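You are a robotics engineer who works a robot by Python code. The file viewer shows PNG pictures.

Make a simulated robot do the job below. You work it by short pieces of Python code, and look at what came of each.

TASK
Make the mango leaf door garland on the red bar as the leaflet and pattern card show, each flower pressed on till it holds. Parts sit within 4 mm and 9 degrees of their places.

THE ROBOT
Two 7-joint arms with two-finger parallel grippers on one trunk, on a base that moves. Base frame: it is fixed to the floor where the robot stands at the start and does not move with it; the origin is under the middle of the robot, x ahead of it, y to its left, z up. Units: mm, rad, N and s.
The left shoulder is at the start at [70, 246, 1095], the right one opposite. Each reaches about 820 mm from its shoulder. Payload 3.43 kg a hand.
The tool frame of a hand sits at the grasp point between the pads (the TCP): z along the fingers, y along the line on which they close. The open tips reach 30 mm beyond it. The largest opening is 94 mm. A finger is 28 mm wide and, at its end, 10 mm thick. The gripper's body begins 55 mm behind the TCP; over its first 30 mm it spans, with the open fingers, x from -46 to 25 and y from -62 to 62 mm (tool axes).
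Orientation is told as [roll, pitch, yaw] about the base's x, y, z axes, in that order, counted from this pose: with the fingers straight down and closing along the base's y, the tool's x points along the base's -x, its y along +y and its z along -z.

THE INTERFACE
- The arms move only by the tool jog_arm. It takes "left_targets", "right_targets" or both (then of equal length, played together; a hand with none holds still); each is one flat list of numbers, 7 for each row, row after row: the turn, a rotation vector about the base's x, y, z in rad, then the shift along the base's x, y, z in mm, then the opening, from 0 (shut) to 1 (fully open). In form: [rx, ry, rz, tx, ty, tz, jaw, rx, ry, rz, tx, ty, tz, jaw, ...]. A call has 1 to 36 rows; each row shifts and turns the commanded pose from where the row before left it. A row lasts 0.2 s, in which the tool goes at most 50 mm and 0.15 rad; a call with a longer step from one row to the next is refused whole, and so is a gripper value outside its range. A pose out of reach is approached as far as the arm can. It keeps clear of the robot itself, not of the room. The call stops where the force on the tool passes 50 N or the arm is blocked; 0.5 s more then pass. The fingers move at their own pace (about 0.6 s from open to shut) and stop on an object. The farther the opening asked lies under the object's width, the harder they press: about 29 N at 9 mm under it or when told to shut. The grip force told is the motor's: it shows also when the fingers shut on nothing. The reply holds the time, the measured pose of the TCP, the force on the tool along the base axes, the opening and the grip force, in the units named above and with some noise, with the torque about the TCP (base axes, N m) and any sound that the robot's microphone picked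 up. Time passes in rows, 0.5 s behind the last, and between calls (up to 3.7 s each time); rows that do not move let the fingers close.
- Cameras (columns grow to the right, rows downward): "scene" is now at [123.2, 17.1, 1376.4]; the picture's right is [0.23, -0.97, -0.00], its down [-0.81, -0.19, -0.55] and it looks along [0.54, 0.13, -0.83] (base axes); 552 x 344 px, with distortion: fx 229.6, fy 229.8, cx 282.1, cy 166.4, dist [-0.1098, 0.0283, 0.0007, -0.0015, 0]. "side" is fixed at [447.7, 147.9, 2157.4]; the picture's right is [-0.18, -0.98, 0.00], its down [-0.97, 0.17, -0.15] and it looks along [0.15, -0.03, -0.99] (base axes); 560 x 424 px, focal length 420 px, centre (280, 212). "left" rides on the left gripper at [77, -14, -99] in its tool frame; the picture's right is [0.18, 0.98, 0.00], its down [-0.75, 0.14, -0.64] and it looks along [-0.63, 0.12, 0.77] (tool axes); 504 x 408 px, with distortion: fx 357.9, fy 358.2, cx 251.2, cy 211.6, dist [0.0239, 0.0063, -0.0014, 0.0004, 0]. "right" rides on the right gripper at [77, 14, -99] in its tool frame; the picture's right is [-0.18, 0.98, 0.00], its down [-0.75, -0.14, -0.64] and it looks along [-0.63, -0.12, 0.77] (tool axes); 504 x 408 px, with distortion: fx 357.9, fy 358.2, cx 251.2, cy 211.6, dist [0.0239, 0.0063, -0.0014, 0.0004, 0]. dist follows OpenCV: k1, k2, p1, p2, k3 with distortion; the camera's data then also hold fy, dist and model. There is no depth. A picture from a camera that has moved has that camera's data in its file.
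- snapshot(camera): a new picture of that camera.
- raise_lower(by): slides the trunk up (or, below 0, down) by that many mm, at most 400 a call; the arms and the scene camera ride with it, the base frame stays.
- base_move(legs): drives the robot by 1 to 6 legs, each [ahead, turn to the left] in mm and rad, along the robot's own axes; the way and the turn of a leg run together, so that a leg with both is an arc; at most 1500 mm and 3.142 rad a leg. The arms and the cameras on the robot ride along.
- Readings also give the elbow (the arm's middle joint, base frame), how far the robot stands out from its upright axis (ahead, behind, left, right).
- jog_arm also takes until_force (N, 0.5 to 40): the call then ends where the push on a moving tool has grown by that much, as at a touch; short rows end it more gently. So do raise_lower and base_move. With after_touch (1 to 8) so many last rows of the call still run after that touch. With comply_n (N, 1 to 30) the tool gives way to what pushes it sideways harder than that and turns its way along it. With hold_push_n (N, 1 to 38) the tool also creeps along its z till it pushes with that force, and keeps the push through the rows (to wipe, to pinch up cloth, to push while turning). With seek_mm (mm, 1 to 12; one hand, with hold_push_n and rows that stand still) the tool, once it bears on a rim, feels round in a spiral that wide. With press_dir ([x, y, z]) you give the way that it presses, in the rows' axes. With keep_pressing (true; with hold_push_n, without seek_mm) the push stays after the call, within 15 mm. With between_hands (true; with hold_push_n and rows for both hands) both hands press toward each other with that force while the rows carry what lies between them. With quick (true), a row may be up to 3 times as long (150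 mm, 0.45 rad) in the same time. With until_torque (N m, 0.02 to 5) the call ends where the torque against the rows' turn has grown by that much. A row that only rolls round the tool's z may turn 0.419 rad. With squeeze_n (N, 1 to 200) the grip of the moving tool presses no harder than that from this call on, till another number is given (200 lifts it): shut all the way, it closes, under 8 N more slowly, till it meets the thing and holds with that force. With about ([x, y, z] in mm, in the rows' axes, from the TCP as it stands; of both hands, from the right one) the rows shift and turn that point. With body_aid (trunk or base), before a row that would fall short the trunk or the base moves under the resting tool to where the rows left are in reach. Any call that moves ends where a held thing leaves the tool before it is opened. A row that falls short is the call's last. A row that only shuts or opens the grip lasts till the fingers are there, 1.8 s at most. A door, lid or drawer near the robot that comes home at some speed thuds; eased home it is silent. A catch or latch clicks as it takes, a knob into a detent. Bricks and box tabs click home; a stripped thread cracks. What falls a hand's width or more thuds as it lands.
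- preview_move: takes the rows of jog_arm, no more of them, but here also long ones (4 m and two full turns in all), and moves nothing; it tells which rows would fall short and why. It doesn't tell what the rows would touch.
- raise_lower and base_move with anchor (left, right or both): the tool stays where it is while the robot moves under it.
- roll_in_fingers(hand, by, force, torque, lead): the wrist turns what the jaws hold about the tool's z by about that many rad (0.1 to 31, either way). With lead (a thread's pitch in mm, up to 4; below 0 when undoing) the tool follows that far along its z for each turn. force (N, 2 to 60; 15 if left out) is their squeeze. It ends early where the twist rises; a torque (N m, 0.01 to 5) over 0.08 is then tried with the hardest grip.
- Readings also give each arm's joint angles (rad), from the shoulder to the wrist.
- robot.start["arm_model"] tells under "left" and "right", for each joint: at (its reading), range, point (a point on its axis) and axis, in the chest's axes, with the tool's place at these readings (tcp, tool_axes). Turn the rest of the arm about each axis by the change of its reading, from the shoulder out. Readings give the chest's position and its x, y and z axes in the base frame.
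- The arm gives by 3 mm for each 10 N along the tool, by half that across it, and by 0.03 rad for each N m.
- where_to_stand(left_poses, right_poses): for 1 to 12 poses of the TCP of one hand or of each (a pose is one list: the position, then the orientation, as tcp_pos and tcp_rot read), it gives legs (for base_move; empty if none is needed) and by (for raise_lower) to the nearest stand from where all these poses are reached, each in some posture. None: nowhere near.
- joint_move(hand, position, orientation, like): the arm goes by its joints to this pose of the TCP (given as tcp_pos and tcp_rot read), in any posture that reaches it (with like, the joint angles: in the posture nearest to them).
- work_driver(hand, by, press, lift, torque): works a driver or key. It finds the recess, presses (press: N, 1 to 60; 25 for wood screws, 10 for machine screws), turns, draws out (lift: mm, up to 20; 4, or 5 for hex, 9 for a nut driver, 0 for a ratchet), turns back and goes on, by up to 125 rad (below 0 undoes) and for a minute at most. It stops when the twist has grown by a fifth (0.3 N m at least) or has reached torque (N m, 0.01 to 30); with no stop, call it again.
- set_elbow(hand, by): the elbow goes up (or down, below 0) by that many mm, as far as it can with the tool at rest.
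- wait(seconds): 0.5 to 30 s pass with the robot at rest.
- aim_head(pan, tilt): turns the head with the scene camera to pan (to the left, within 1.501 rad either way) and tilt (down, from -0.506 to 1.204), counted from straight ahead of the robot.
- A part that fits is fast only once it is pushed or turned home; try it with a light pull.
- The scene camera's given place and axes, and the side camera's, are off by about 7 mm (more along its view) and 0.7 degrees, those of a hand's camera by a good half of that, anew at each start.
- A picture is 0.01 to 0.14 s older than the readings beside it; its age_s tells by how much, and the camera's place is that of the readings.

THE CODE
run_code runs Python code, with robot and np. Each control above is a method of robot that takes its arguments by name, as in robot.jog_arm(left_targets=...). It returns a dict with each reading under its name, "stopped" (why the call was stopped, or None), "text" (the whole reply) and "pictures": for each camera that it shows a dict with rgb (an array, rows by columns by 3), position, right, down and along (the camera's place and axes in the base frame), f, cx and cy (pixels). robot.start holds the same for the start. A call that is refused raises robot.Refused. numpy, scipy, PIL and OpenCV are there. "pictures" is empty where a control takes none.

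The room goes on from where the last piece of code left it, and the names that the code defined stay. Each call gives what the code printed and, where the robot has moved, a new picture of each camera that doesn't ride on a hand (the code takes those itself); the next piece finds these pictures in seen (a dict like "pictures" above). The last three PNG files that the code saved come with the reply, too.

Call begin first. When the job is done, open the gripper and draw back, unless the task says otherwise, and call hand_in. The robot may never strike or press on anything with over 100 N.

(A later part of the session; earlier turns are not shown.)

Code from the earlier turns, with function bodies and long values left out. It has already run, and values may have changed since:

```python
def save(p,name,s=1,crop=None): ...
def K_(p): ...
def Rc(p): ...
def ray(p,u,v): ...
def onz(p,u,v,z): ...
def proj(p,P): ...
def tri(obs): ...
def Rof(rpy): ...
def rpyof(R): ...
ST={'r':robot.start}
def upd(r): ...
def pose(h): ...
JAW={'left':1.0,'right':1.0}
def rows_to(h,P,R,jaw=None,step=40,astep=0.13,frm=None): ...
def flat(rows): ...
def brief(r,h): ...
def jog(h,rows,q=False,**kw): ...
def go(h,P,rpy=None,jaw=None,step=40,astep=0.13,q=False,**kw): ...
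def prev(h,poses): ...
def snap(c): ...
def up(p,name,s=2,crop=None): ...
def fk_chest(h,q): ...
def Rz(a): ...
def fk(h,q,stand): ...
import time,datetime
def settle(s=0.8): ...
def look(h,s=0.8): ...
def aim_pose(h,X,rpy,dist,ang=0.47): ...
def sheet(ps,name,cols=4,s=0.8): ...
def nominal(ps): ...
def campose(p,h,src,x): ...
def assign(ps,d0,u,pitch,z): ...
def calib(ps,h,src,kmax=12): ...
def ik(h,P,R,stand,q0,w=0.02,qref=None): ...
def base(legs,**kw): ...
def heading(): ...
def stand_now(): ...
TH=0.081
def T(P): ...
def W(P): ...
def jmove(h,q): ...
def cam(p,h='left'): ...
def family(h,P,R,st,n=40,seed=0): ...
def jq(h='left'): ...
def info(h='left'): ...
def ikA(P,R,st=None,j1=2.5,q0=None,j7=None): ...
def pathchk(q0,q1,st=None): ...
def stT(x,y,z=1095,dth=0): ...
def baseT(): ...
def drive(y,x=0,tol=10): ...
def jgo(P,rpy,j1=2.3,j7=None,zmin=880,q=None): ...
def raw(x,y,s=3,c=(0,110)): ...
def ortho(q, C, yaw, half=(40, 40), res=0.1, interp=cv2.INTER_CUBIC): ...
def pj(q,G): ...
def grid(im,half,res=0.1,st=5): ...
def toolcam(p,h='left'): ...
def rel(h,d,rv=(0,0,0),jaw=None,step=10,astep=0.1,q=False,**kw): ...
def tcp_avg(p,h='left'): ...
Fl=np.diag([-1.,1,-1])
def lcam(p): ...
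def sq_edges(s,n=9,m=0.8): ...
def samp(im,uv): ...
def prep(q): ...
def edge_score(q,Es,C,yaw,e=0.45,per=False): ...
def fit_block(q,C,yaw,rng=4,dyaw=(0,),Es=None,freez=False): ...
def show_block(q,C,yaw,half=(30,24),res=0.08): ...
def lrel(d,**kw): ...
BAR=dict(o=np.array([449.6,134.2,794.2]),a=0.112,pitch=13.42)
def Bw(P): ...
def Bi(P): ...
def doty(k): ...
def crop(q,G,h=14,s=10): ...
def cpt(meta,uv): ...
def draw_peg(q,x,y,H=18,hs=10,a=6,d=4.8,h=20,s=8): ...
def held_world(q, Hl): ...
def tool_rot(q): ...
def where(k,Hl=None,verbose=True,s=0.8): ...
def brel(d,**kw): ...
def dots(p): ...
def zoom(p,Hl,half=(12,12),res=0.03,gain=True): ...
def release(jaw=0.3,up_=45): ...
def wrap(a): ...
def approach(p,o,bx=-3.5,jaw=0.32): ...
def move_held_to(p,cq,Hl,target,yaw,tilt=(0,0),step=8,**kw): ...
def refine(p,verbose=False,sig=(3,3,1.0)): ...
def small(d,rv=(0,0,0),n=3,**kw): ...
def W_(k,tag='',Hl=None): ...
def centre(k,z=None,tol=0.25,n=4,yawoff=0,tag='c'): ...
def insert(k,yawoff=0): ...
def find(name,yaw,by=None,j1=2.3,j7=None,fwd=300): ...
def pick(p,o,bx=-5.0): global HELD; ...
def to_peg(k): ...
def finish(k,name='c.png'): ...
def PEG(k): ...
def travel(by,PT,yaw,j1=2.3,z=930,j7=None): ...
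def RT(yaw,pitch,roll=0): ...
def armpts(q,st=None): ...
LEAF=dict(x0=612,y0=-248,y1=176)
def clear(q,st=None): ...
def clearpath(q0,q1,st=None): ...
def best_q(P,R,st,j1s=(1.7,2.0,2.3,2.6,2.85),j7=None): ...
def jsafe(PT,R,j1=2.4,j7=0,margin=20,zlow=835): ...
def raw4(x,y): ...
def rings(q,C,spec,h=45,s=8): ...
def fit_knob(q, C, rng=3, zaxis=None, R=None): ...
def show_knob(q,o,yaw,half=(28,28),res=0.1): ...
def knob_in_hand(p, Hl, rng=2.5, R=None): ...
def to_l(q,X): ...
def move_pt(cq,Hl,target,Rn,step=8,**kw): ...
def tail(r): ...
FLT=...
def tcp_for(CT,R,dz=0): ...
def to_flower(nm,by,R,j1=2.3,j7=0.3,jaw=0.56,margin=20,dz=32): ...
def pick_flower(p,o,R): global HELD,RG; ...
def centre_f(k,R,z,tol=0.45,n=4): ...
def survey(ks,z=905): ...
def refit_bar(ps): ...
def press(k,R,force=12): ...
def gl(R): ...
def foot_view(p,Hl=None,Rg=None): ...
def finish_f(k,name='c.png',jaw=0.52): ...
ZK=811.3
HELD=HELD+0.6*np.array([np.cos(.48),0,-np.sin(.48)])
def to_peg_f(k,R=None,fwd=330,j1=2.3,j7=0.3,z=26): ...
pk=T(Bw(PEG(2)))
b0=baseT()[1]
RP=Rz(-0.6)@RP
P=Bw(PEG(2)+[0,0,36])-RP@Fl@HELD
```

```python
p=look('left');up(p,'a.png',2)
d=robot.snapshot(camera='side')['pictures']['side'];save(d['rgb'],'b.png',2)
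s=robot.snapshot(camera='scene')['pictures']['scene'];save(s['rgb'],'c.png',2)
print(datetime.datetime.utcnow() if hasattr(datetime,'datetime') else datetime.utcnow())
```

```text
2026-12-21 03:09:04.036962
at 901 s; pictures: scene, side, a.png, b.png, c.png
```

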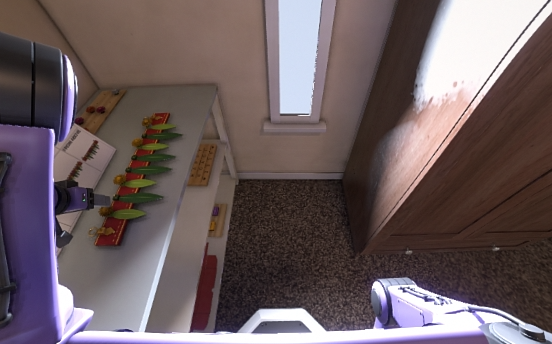

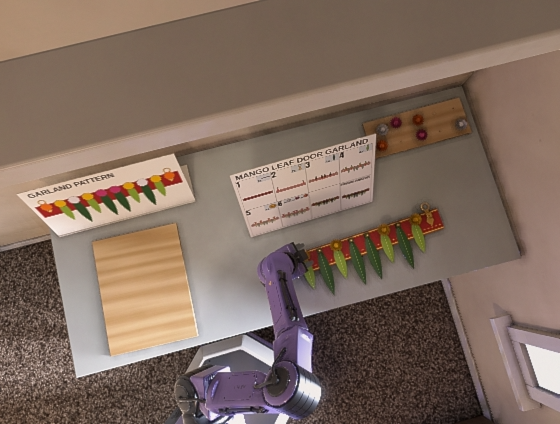

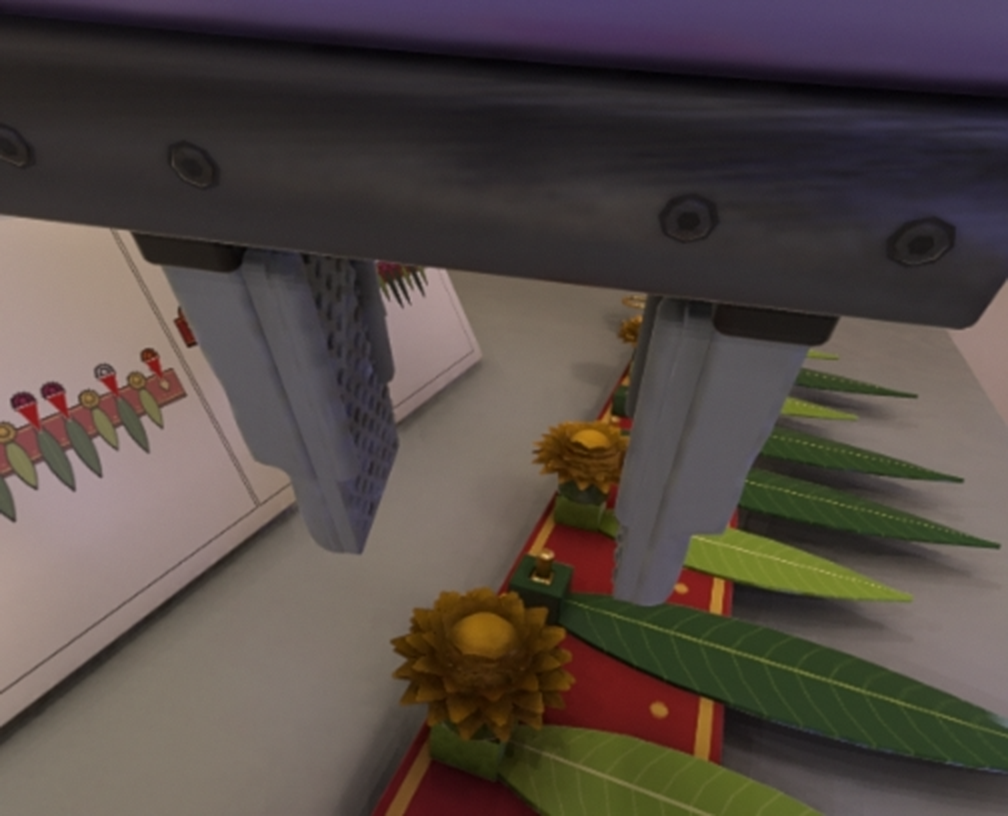

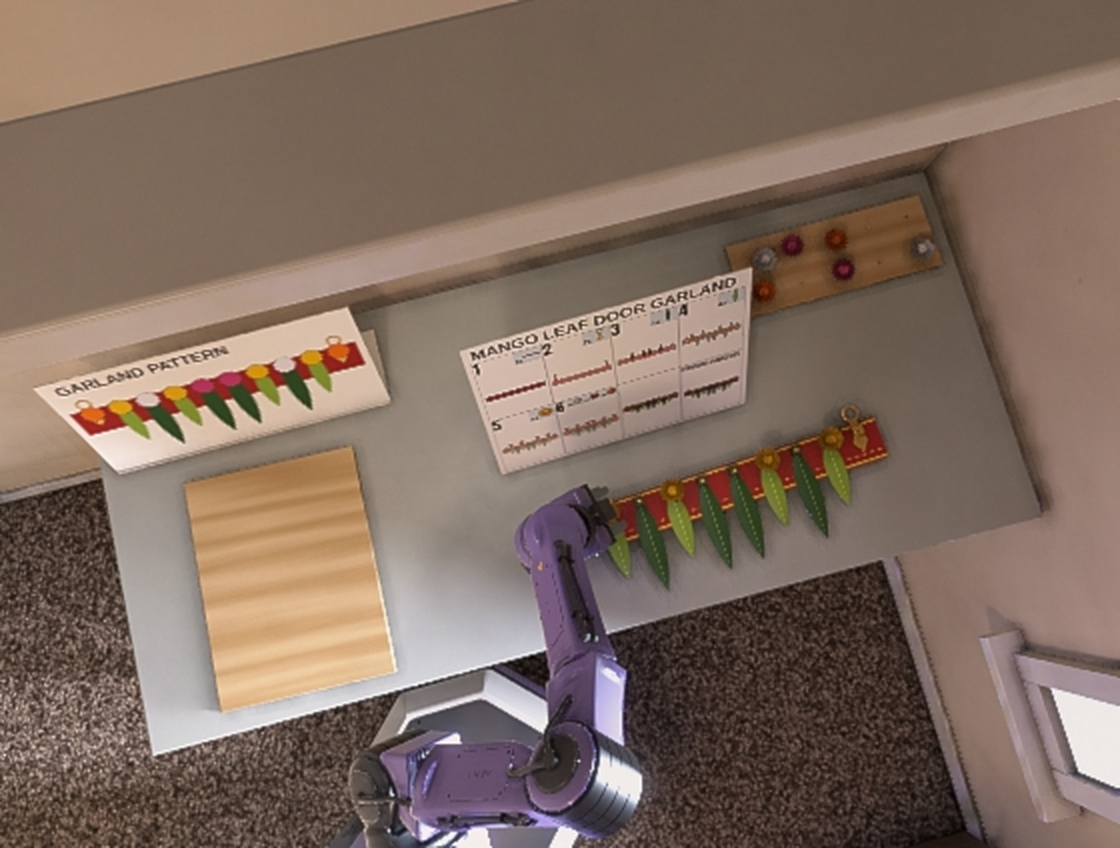

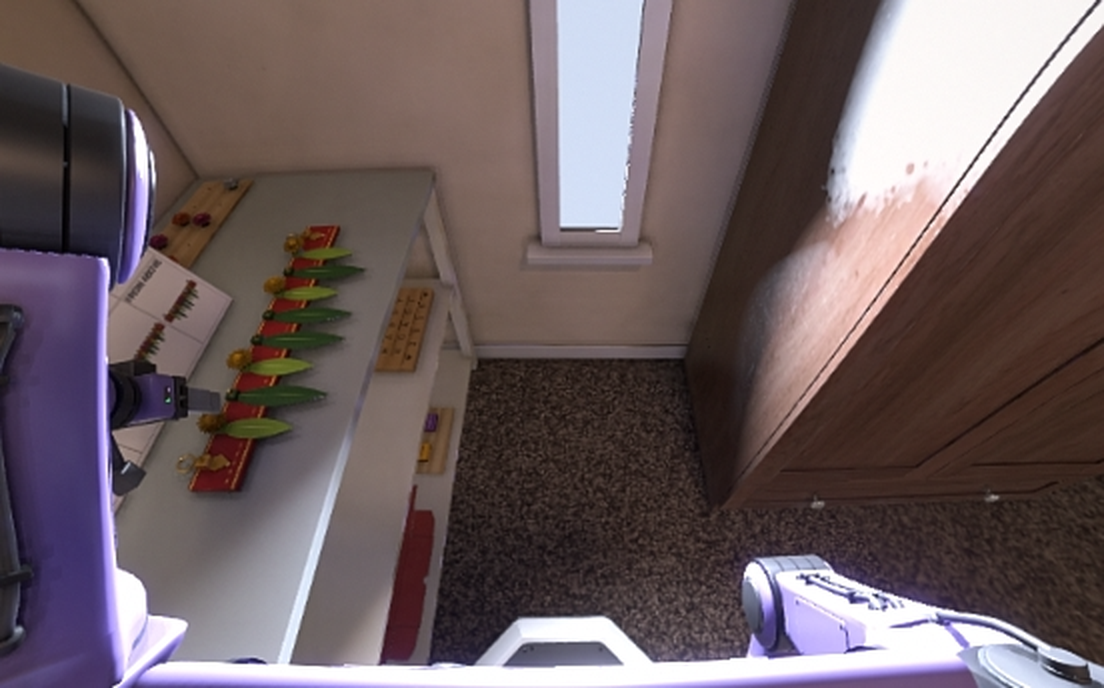

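```python
print(FLT, LEAF, baseT())
```

```text
{'Y4': [787.5, -543.5], 'Y1': [837, -562], 'Y2': [851, -613], 'Wnear': [787, -613], 'Mnear': [787, -473.5], 'Onear': [786, -335], 'Wfar': [838, -350], 'Mfar': [849, -403], 'Ofar': [840, -478]} {'x0': 612, 'y0': -248, 'y1': 176} (np.float64(-0.4272787282282196), np.float64(432.2517986462155), np.float64(0.01293725790619038))
at 901 s; pictures: none, as the robot has not moved
```

```python
rel('left',[0,0,35],q=True)
R=RT(-1.2,-0.35)
jsafe([500,baseT()[1]-330,935],R,j1=2.4,j7=-1.0)
drive(-150,x=3)
print(clear(jq()))
```

```text
jm {'wall': 672, 'back': 365, 'leaf': 119, 'low': 884} stop None F [0.0, -0.2, -0.1]
   q [ 2.48 -0.26 -1.05  2.33  1.66 -0.98 -1.28] elbow T [ 200.14  177.79 1307.3 ] tcp T [499.05 102.76 935.1 ]
drive -> [7.06, -151.568, 0.011] stop None
{'wall': 148, 'back': 359, 'leaf': 230, 'low': 902}
at 908 s; pictures: scene, side
```

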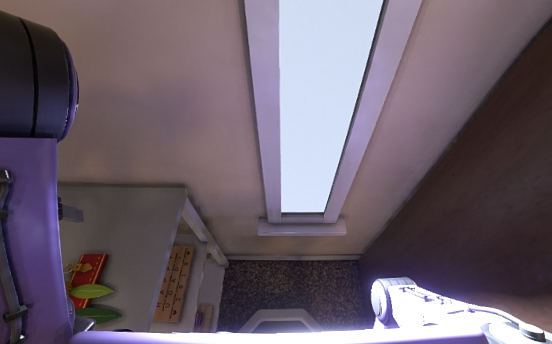

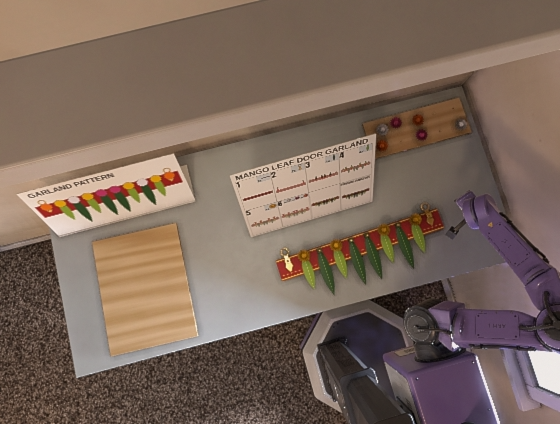

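```python
R=RT(-1.2,-0.35)
rel('left',[0,0,0],jaw=0.54,q=True)
for j1 in (2.1,2.3,2.5):
    q,e=ikA(W(tcp_for(FLT['Wnear'],R)),R,st=stT(5,-260),j1=j1,j7=-1.0);print(j1,np.round(q,2),e,clear(q,stT(5,-260)))
p,o=to_flower('Wnear',-260,R,j1=2.3,j7=-1.0,jaw=0.54,margin=14)
up(p,'a.png',2);save(show_knob(cam(p),o,TH),'b.png')
```

```text
2.1 [ 2.1   0.78 -0.95  1.13  1.33 -1.   -1.1 ] 4.087986461937636e-12 {'wall': 24, 'back': 82, 'leaf': 235, 'low': 795}
2.3 [ 2.3   0.89 -0.86  1.13  0.94 -0.86 -1.01] 3.4106051316484804e-13 {'wall': 24, 'back': 82, 'leaf': 230, 'low': 795}
2.5 [ 2.5   1.   -0.79  1.13  0.53 -0.78 -0.85] 1.13993378910028e-11 {'wall': 24, 'back': 82, 'leaf': 219, 'low': 795}
jm {'wall': 148, 'back': 265, 'leaf': 99, 'low': 897} stop None F [-0.3, 0.2, 0.0]
   q [ 2.75  0.19 -1.28  2.2   1.27 -0.81 -1.52] elbow T [ 341.37 -333.01 1344.7 ] tcp T [ 599.41 -381.35  929.9 ]
[272.0, 277.0, 637.0, 321.0]
drive -> [8.841, -258.162, 0.009] stop None
jm {'wall': 36, 'back': 107, 'leaf': 184, 'low': 867} stop None F [-0.4, 0.0, -0.7]
   q [ 2.37  0.6  -1.11  1.37  1.24 -1.03 -1.09] elbow T [ 441.08 -491.5  1243.4 ] tcp T [ 758.95 -592.45  900.6 ]
jm {'wall': 24, 'back': 82, 'leaf': 217, 'low': 827} stop None F [0.2, -0.7, 0.0]
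   q [ 2.33  0.78 -0.95  1.18  1.04 -0.95 -1.  ] elbow T [ 479.1  -471.71 1206.4 ] tcp T [ 782.41 -606.29  859.8 ]
Wnear [ 788.31 -613.21  811.3 ] (np.float64(6.440520488336841), np.float64(0.9565834982521442))
at 916 s; pictures: scene, side, a.png, b.png
```

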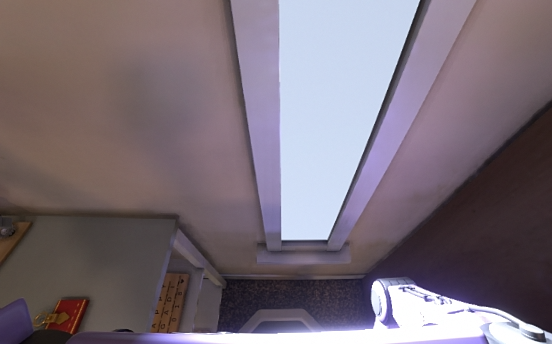

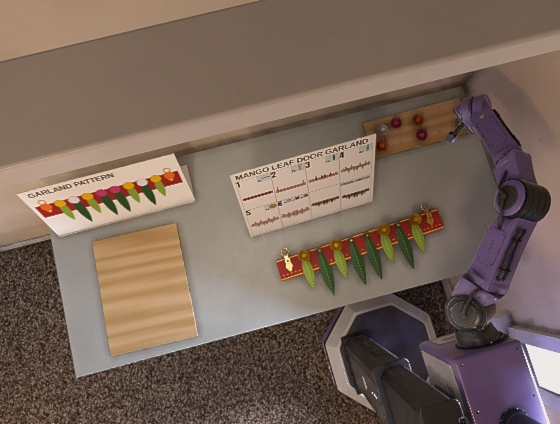

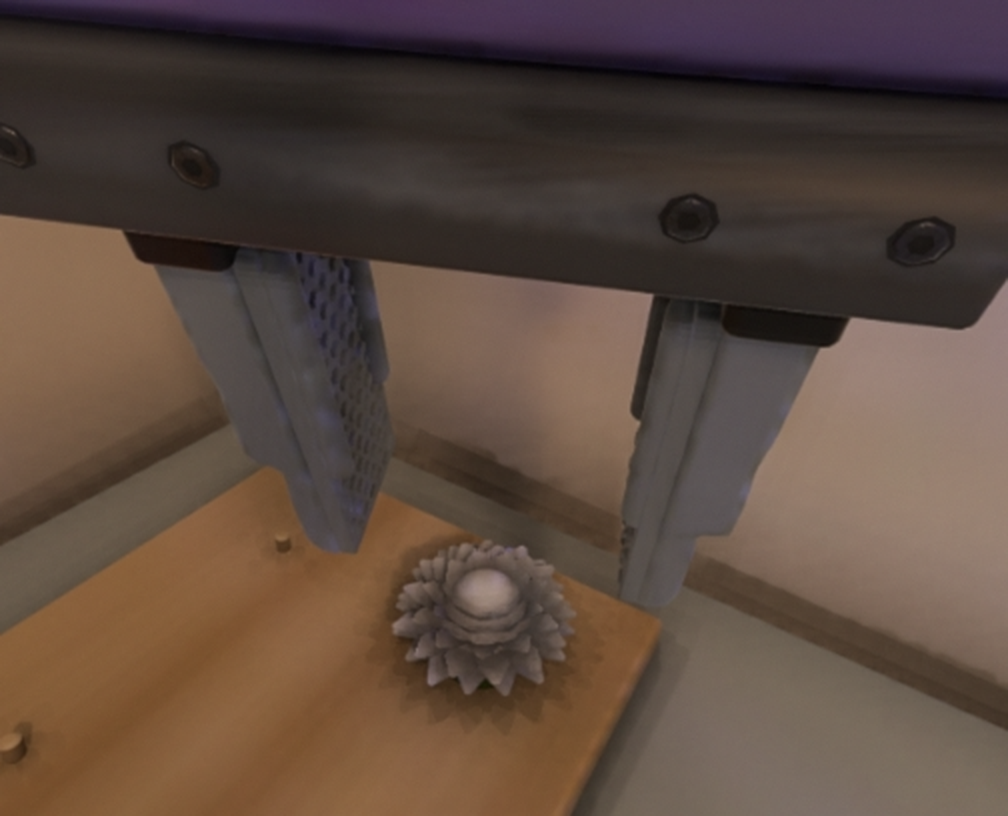

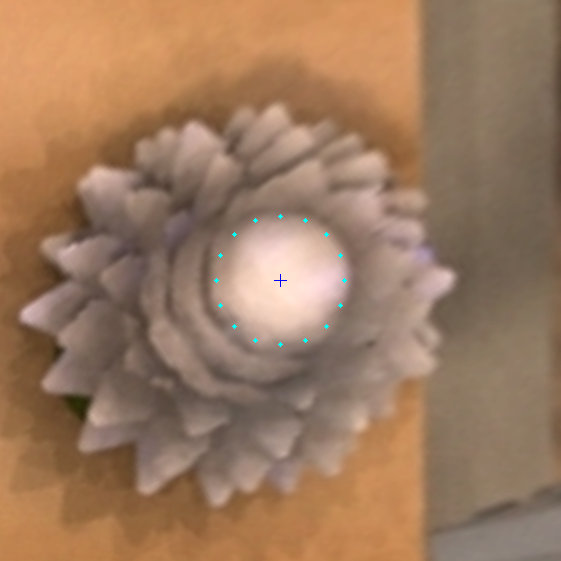

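```python
p3=pick_flower(p,o,R)
save(foot_view(p3),'c.png');print(HELD)
```

```text
near [ 787.8  -611.84  811.3 ] (np.float64(6.362691587577072), np.float64(0.949901188504513))
down [ 787.84 -613.58  811.3 ] [  0.68   1.48 -25.19] 828.7490750825136
grip w 39.6 F [0.3, -0.5, 0.1] foot [ -4.53   0.38 -39.91] knob [  2.8    0.36 -19.69] (np.float64(6.586184365611531), np.float64(0.9222206444559671))
lifted knob [  2.86   0.35 -19.71] w 39.6
[ -4.53   1.05 -39.91]
at 926 s; pictures: scene, side, b.png, c.png
```

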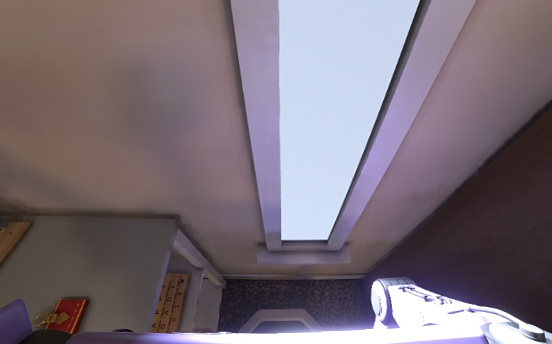

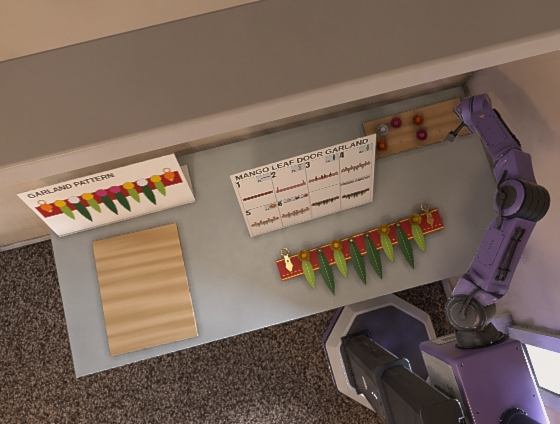

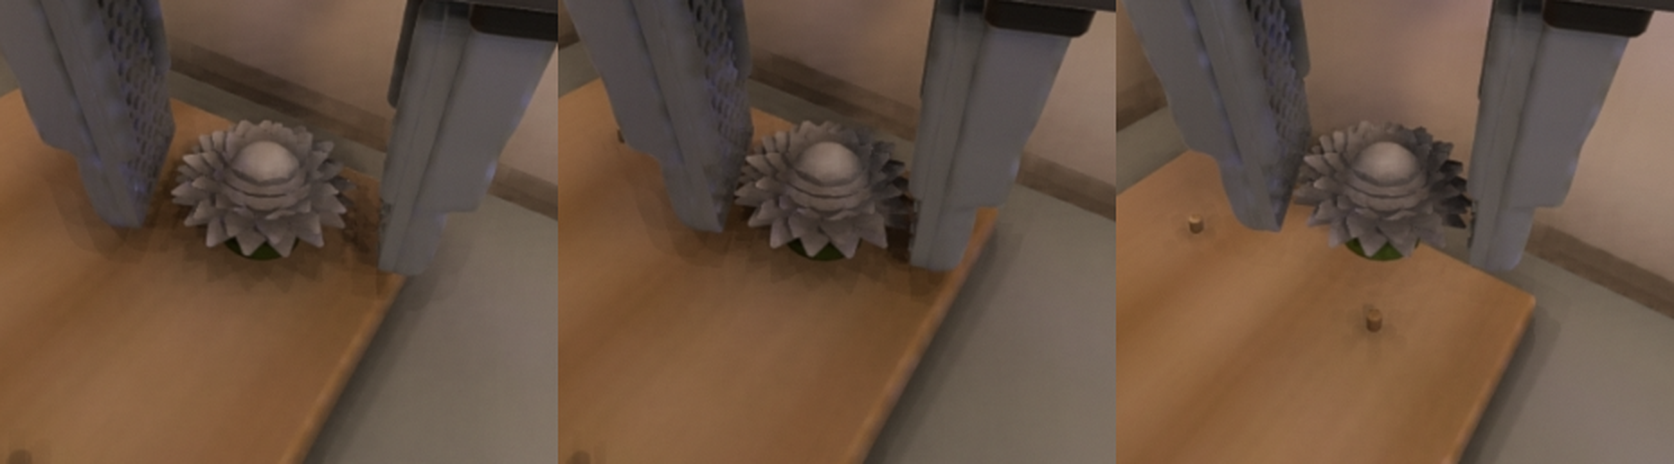

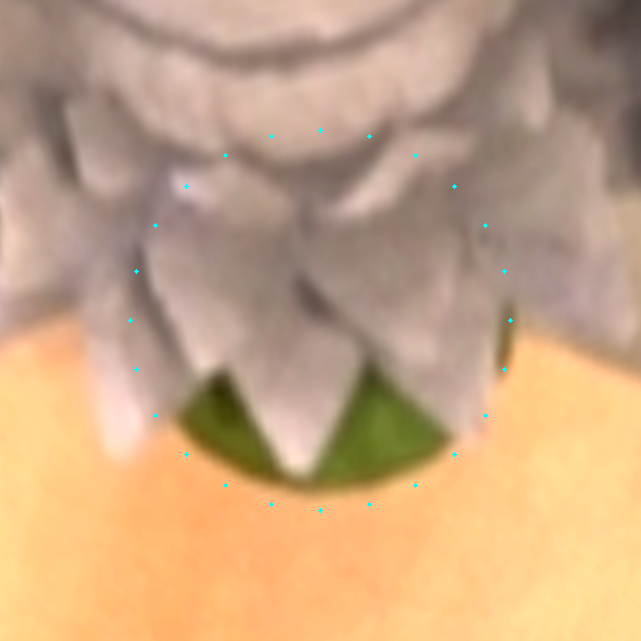

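```python
HELD[0]+=0.7
def carry_t(k,RP,j7=-1.5,fwd=420):
    pk=T(Bw(PEG(k)))
    P=pose('left')[0]
    if P[2]<900: rel('left',[0,0,905-P[2]],step=12,q=True)
    b0=baseT()[1]
    jsafe([620,b0-265,930],RP,j1=2.6,j7=j7);drive(-90,x=3);b0=baseT()[1]
    jsafe([pk[0],b0-fwd,915],RP,j1=2.4,j7=j7+0.1);drive(pk[1]+fwd,x=3)
    jsafe(T(Bw(PEG(k)+[0,0,36])-RP@Fl@HELD),RP,j1=2.25,j7=j7-0.1,zlow=825)
RP=Rz(BAR['a']-TH-0.25)@RG
print(T(Bw(PEG(8))),T(Bw(PEG(3))),rpyof(RP))
rel('left',[0,0,905-pose('left')[0][2]],step=12,q=True)
b0=baseT()[1]
for PT,j1,st in[([620,b0-265,930],2.6,None),([470,-90-420,915],2.4,stT(5,-90)),(T(Bw(PEG(8)+[0,0,36])-RP@Fl@HELD),2.25,stT(5,T(Bw(PEG(8)))[1]+420))]:
    q,e=ikA(W(PT),RP,st=st,j1=j1,j7=-1.5);print(np.round(q,2),e,clear(q,st))
```

```text
[ 516.79 -305.45  794.  ] [504.33 -35.74 794.  ] [-0.   -0.35 -1.32]
[ 2.6   0.23 -1.25  2.04  1.36 -1.   -1.58] 4.823324033076558e-13 {'wall': 114, 'back': 247, 'leaf': 187, 'low': 897}
[ 2.4  -0.25 -0.87  2.14  1.67 -0.94 -1.25] 4.712645113439428e-11 {'wall': 130, 'back': 397, 'leaf': 266, 'low': 882}
[ 2.25 -0.09 -0.9   2.05  1.8  -0.94 -1.43] 2.7847474288855413e-13 {'wall': 344, 'back': 353, 'leaf': 103, 'low': 836}
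at 927 s; pictures: scene, side
```

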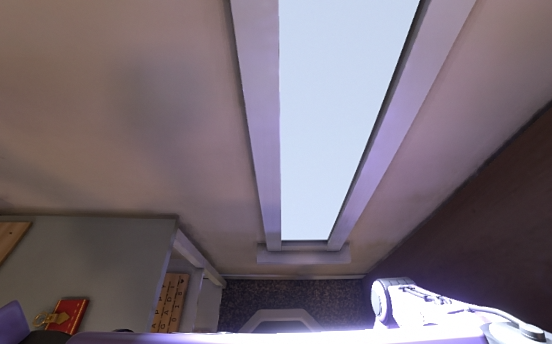

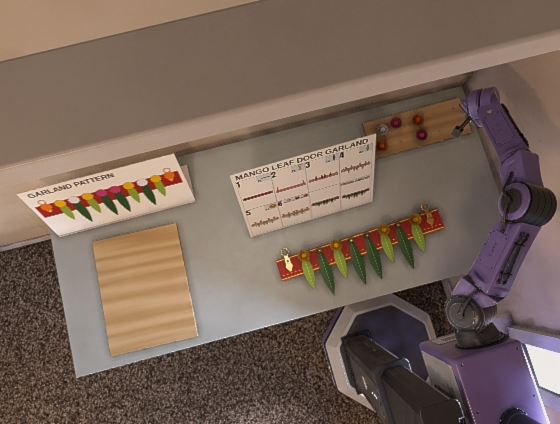

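```python
def sdrive(y,margin=30):
    y0=baseT()[1];q=jq()
    cs=[clear(q,stT(baseT()[0],yy,z=stand_now()[3])) for yy in np.linspace(y0,y,15)];c={k:min(c[k] for c in cs) for k in cs[0]}
    print('drive clear',c);assert min(c['wall'],c['leaf'],c['back'])>=margin and c['low']>850,c
    return drive(y,x=3)
def carry_t(k,RP,j7=-1.5,fwd=420):
    pk=T(Bw(PEG(k)))
    P=pose('left')[0]
    if P[2]<900: rel('left',[0,0,905-P[2]],step=12,q=True)
    b0=baseT()[1]
    jsafe([620,b0-265,930],RP,j1=2.6,j7=j7);sdrive(-110);b0=baseT()[1]
    jsafe([pk[0],b0-fwd,915],RP,j1=2.4,j7=j7+0.1);sdrive(pk[1]+fwd)
    jsafe(T(Bw(PEG(k)+[0,0,36])-RP@Fl@HELD),RP,j1=2.25,j7=j7-0.1,zlow=825)
print(stand_now())
carry_t(8,RP)
e,rp,p,q=W_(8,'arr');print(knob_in_hand(p,ST['kl'])[0],ST['kl']);up(p,'a.png',2)
```

```text
(29.4, -259.3, np.float64(-1.4804714297582602), 1089.4)
jm {'wall': 24, 'back': 81, 'leaf': 187, 'low': 873} stop None F [0.2, 0.4, 0.1]
   q [ 2.65  0.25 -1.23  2.04  1.29 -0.94 -1.56] elbow T [ 353.6  -465.44 1325.4 ] tcp T [ 620.69 -525.84  928.5 ]
drive clear {'wall': 109, 'back': 248, 'leaf': 91, 'low': 897}
drive -> [5.59, -109.11, 0.01] stop None
jm {'wall': 111, 'back': 249, 'leaf': 85, 'low': 882} stop None F [0.5, 0.1, 0.6]
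   q [ 2.46 -0.06 -0.86  2.03  1.47 -0.85 -1.26] elbow T [ 258.92 -373.57 1305.7 ] tcp T [ 515.83 -529.77  914.1 ]
drive clear {'wall': 108, 'back': 355, 'leaf': 128, 'low': 882}
drive -> [3.981, 107.129, 0.011] stop None
jm {'wall': 328, 'back': 353, 'leaf': 103, 'low': 836} stop None F [-0.8, 0.6, 0.0]
   q [ 2.31 -0.06 -0.87  2.06  1.73 -0.89 -1.45] elbow T [ 260.1  -188.46 1274.2 ] tcp T [ 514.24 -297.18  868.4 ]
   arr off [-1.11 -0.26 35.51] rpy [-0.004, -0.347, -1.446] n 1 sh [-0.05 -0.31  0.03] F [0.2, 0.0, 0.1]
[  4.2    0.91 -20.19] [  2.8    0.36 -19.69]
at 938 s; pictures: scene, side, a.png
```

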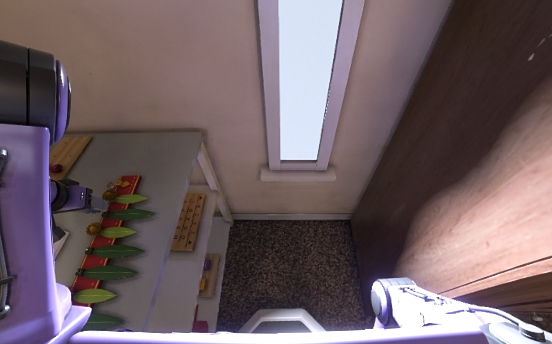

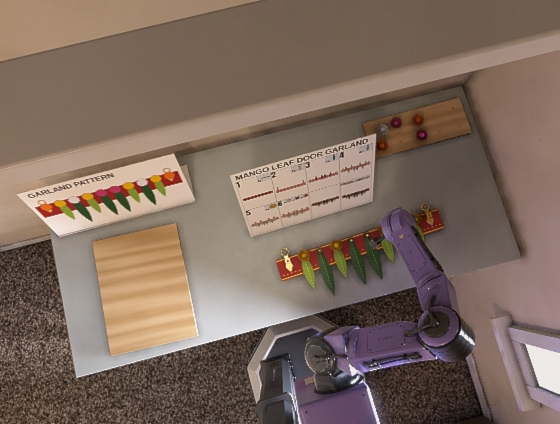

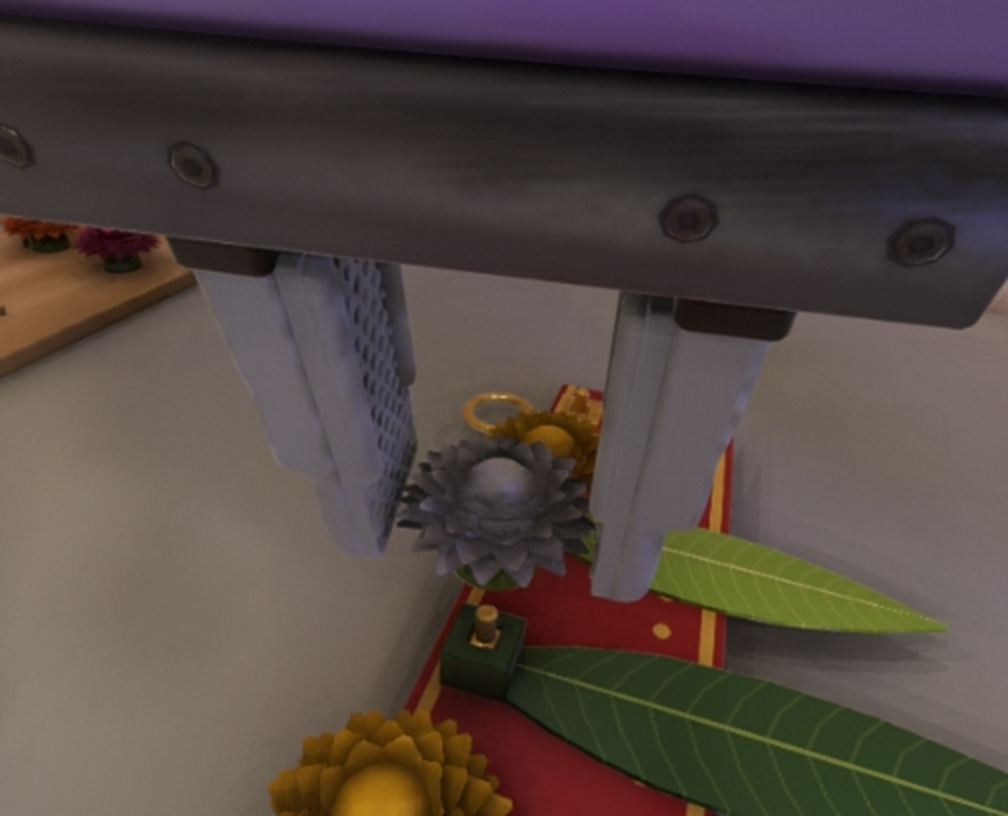

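```python
save(foot_view(p),'b.png')
save(sheet([draw_peg(q,8)],1) if False else p['rgb'][::-1,::-1][250:370,190:300],'c.png',7)
```

```text
at 938 s; pictures: b.png, c.png
```

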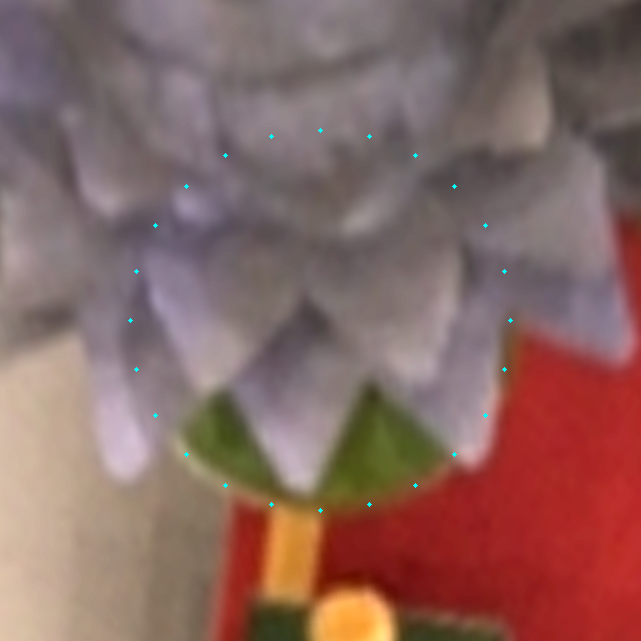

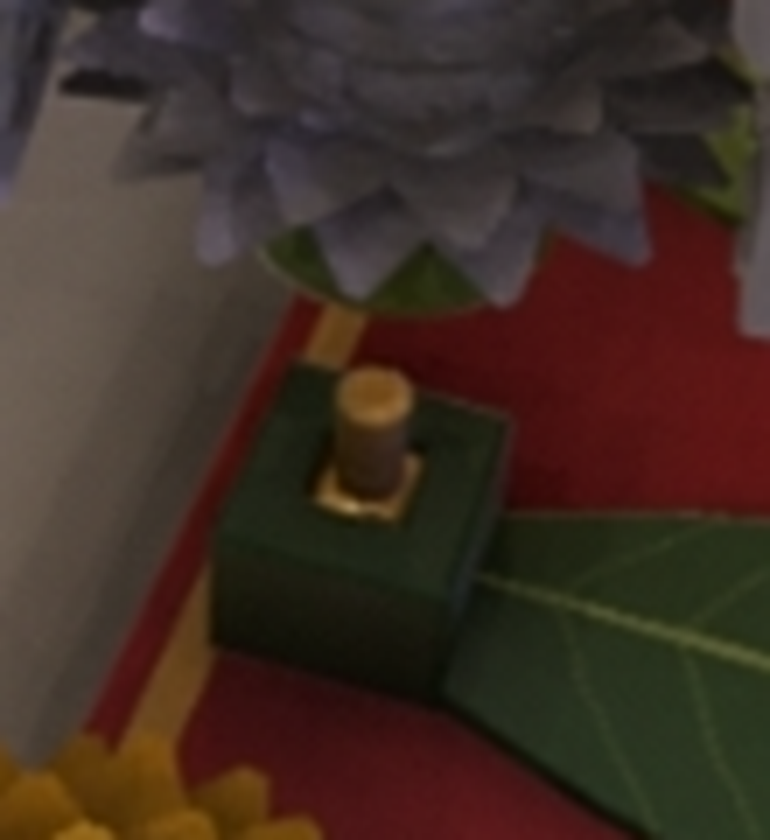

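```python
im=draw_peg(q,PEG(8)[0],PEG(8)[1],h=30,s=12);save(np.clip(im*1.5,0,255),'b.png');print(PEG(8))
```

```text
[  40.65 -403.55    0.  ]
at 938 s; pictures: b.png
```

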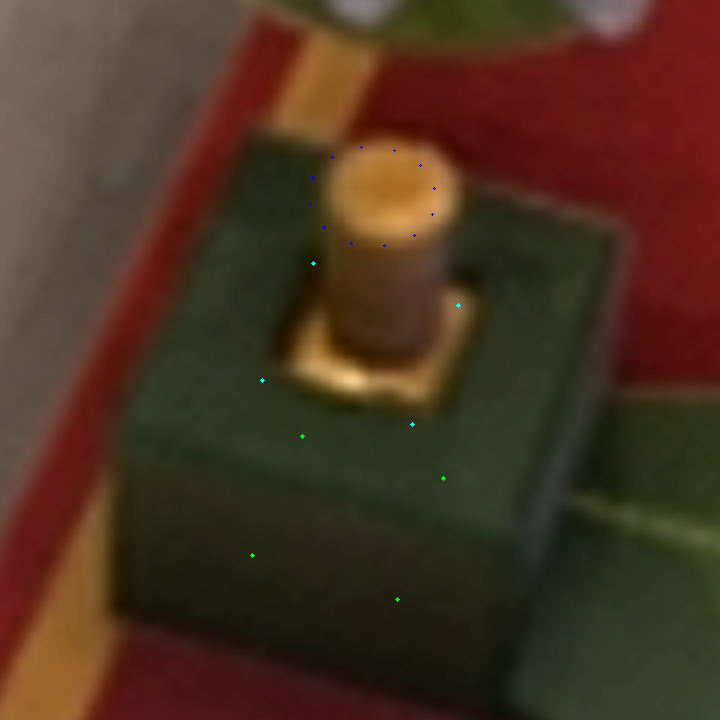

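```python
s_,e=press(8,RP);print(s_,e)
```

```text
c off [-1.11 -0.24 35.5 ] rpy [-0.004, -0.347, -1.445] n 1 sh [-0.16 -0.28  0.03] F [0.8, 0.2, -0.4]
   c off [-1.09  1.33 23.23] rpy [-0.003, -0.347, -1.441] n 2 sh [-0.93  0.76  0.54] F [-0.3, 0.5, -0.2]
   c off [-0.68 -0.28 22.65] rpy [-0.004, -0.347, -1.446] n 1 sh [-0.06 -0.42  0.05] F [0.2, -0.1, 0.7]
   >> heard: snap
   touch off [-0.39 -0.12 11.01] rpy [-0.004, -0.35, -1.442] n 2 sh [-1.74 -0.39  0.28] F [-0.7, 1.0, 5.3]
   home off [-0.28 -0.13 10.62] rpy [-0.001, -0.357, -1.445] n 2 sh [-1.01 -0.05  0.02] F [-1.4, 1.2, 14.6]
knob in hand [  3.39   0.36 -19.91] [  2.8    0.36 -19.69]
True [-0.28 -0.13 10.62]
at 949 s; pictures: scene, side, c.png
```

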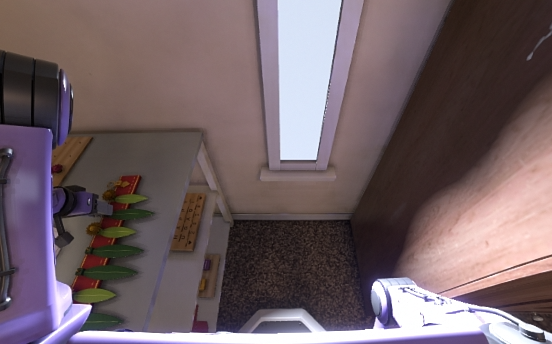

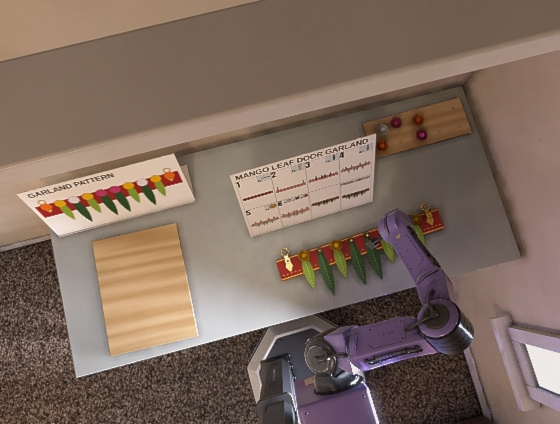

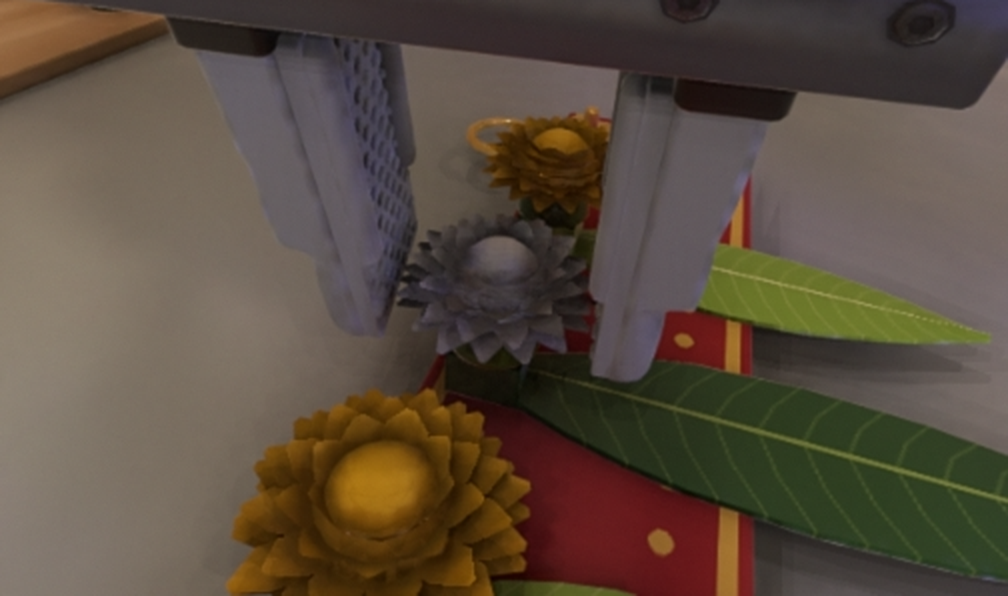

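```python
p=finish_f(8)
R=RT(-0.82,-0.15)
for by in (-150,-180,-210):
  for j1 in (2.1,2.4):
    st=stT(5,by);q,e=ikA(W(tcp_for(FLT['Wfar'],R)),R,st=st,j1=j1,j7=-0.5);print(by,j1,np.round(q,2),round(e,2),clear(q,st))
```

```text
dots [32] shift [-0.95 -0.09  0.  ] -0.0 rms 0.0
flower 8 [-0.04 -1.49 31.5 ] (np.float64(6.1219222270267535), np.float64(0.9779954047891148))
-150 2.1 [ 2.1   1.   -1.12  0.97  1.2  -1.17 -0.68] 0.0 {'wall': 257, 'back': 26, 'leaf': 28, 'low': 794}
-150 2.4 [ 2.4   1.08 -1.09  0.97  0.78 -1.06 -0.58] 0.0 {'wall': 257, 'back': 26, 'leaf': 23, 'low': 794}
-180 2.1 [ 2.1   1.01 -1.19  1.01  1.29 -1.19 -0.77] 0.0 {'wall': 238, 'back': 26, 'leaf': 31, 'low': 794}
-180 2.4 [ 2.4   1.08 -1.18  1.01  0.9  -1.07 -0.69] 0.0 {'wall': 257, 'back': 26, 'leaf': 27, 'low': 794}
-210 2.1 [ 2.1   1.04 -1.25  1.03  1.37 -1.22 -0.84] 0.0 {'wall': 214, 'back': 26, 'leaf': 35, 'low': 794}
-210 2.4 [ 2.4   1.08 -1.27  1.03  1.01 -1.09 -0.78] 0.0 {'wall': 244, 'back': 26, 'leaf': 31, 'low': 794}
at 953 s; pictures: scene, side, c.png
```

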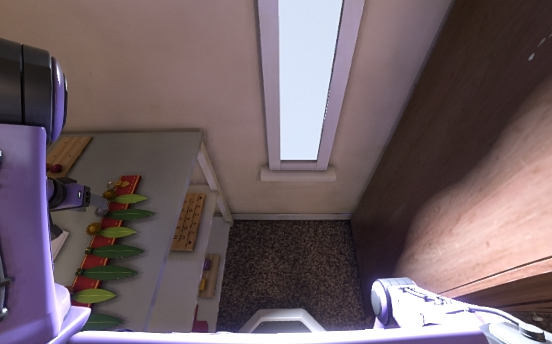

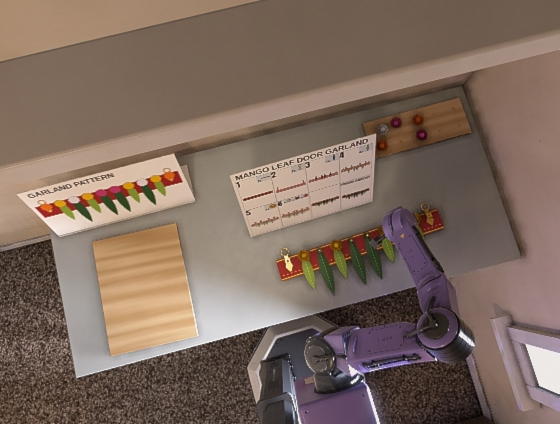

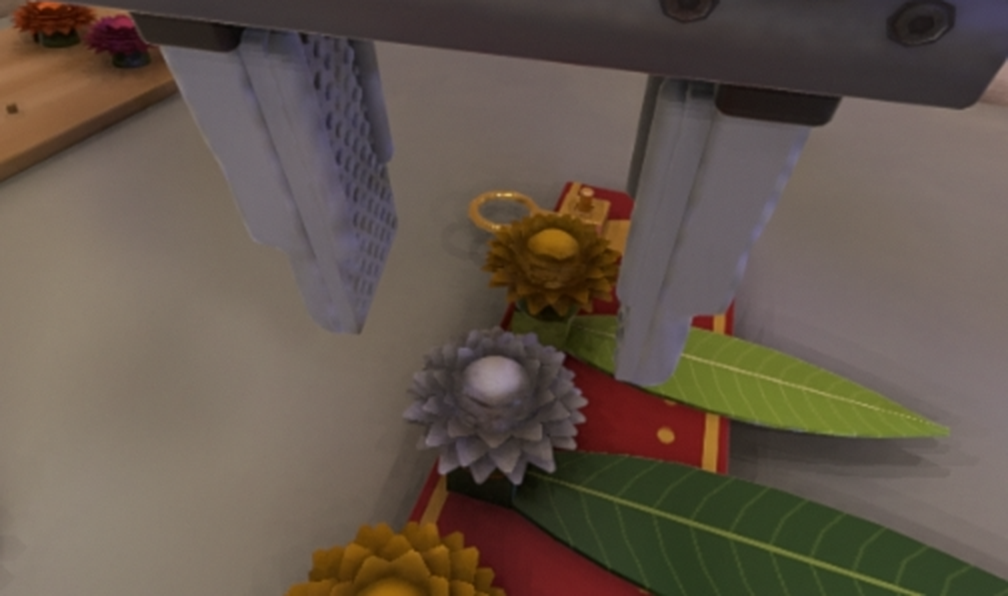

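```python
R=RT(-0.82,-0.15)
rel('left',[0,0,35],jaw=0.56,q=True)
jsafe([500,baseT()[1]-330,935],R,j1=2.4,j7=-0.7)
sdrive(-195)
jsafe([740,-430,925],R,j1=2.2,j7=-0.7)
jsafe(tcp_for(FLT['Wfar'],R,60)+[-15,-25,0],R,j1=2.1,j7=-0.8)
p=look('left');up(p,'a.png',2)
```

```text
jm {'wall': 343, 'back': 351, 'leaf': 108, 'low': 878} stop None F [0.0, 0.1, -0.1]
   q [ 2.46 -0.27 -1.    2.21  1.32 -0.99 -0.56] elbow T [ 201.54 -156.02 1299.6 ] tcp T [ 500.07 -223.29  936.3 ]
drive clear {'wall': 75, 'back': 365, 'leaf': 129, 'low': 902}
drive -> [7.196, -191.911, 0.011] stop None
jm {'wall': 80, 'back': 121, 'leaf': 113, 'low': 893} stop None F [0.3, -0.9, 0.6]
   q [ 2.27  0.47 -1.34  1.54  1.34 -1.22 -0.75] elbow T [ 413.38 -447.11 1246.9 ] tcp T [ 739.05 -429.81  923.9 ]
jm {'wall': 156, 'back': 41, 'leaf': 40, 'low': 854} stop None F [0.4, -0.1, 0.4]
   q [ 2.13  0.82 -1.36  1.16  1.46 -1.34 -0.75] elbow T [ 486.97 -405.73 1178.3 ] tcp T [ 820.92 -374.15  884.7 ]
at 962 s; pictures: scene, side, a.png
```

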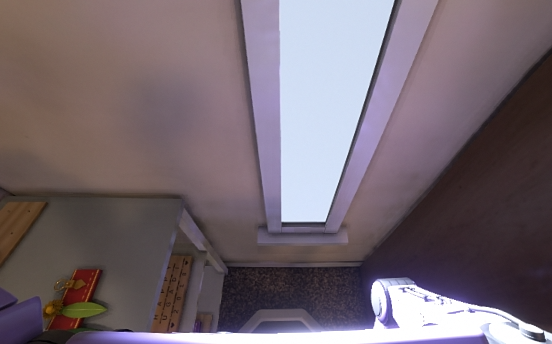

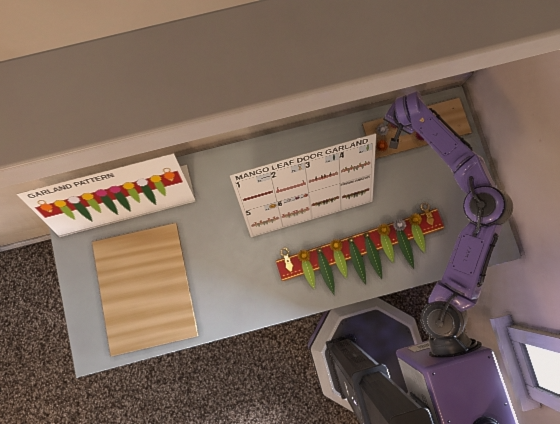

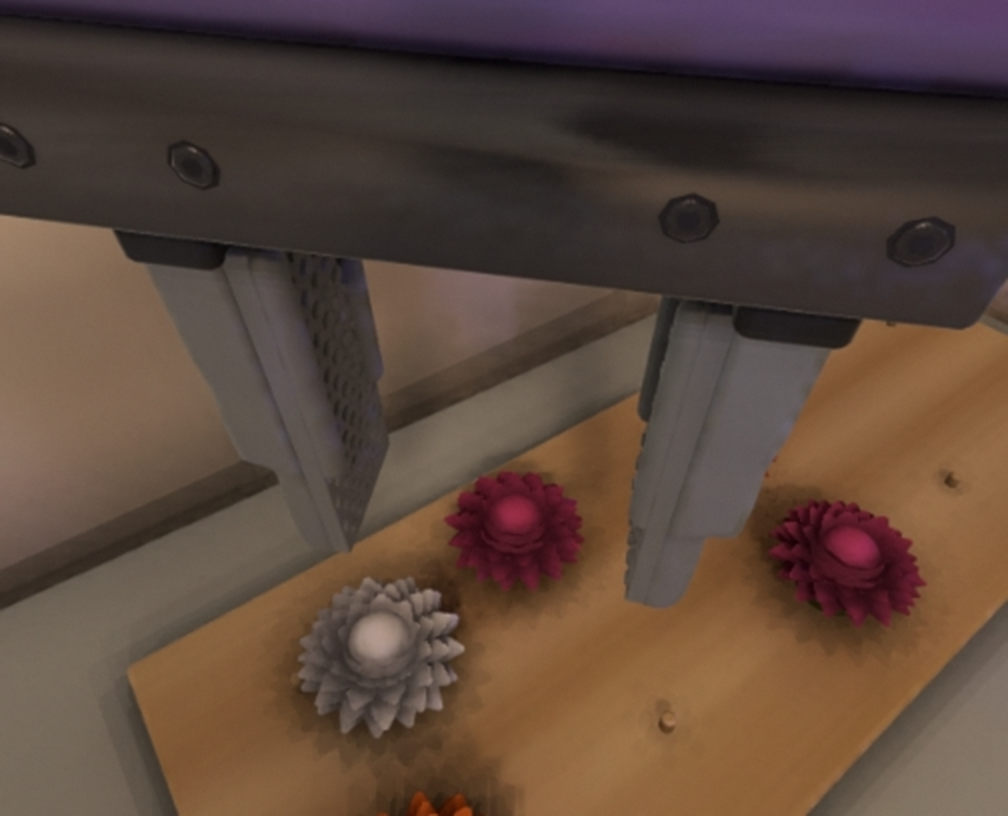

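```python
pA=p
oA=fit_knob(cam(p),W(FLT['Wfar']+[ZK]),6);print('W',T(oA[0]),oA[1:])
for nm in('Mfar','Mnear'):
    o_=fit_knob(cam(p),W(FLT[nm]+[ZK]),6);print(nm,T(o_[0]),o_[1:])
move_pt(cam(p),gl(R),[oA[0][0],oA[0][1],805.3+34],R,step=5,until_force=4,q=True)
p=look('left');o=fit_knob(cam(p),oA[0],4);print('W',T(o[0]),o[1:],clear(jq()))
up(p,'a.png',2);save(np.hstack([show_knob(cam(pA),oA,TH),show_knob(cam(p),o,TH)]),'b.png')
```

```text
W [ 839.65 -352.27  811.3 ] (np.float64(6.114585762846902), np.float64(0.9604649915235043))
Mfar [ 849.57 -402.51  811.3 ] (np.float64(6.413735179975857), np.float64(0.8250379626148209))
Mnear [ 786.38 -472.27  811.3 ] (np.float64(6.616929438049639), np.float64(0.9304836235351241))
W [ 839.36 -352.25  811.3 ] (np.float64(5.951053614081435), np.float64(0.9535563586074514)) {'wall': 216, 'back': 26, 'leaf': 34, 'low': 830}
at 965 s; pictures: scene, side, a.png, b.png
```

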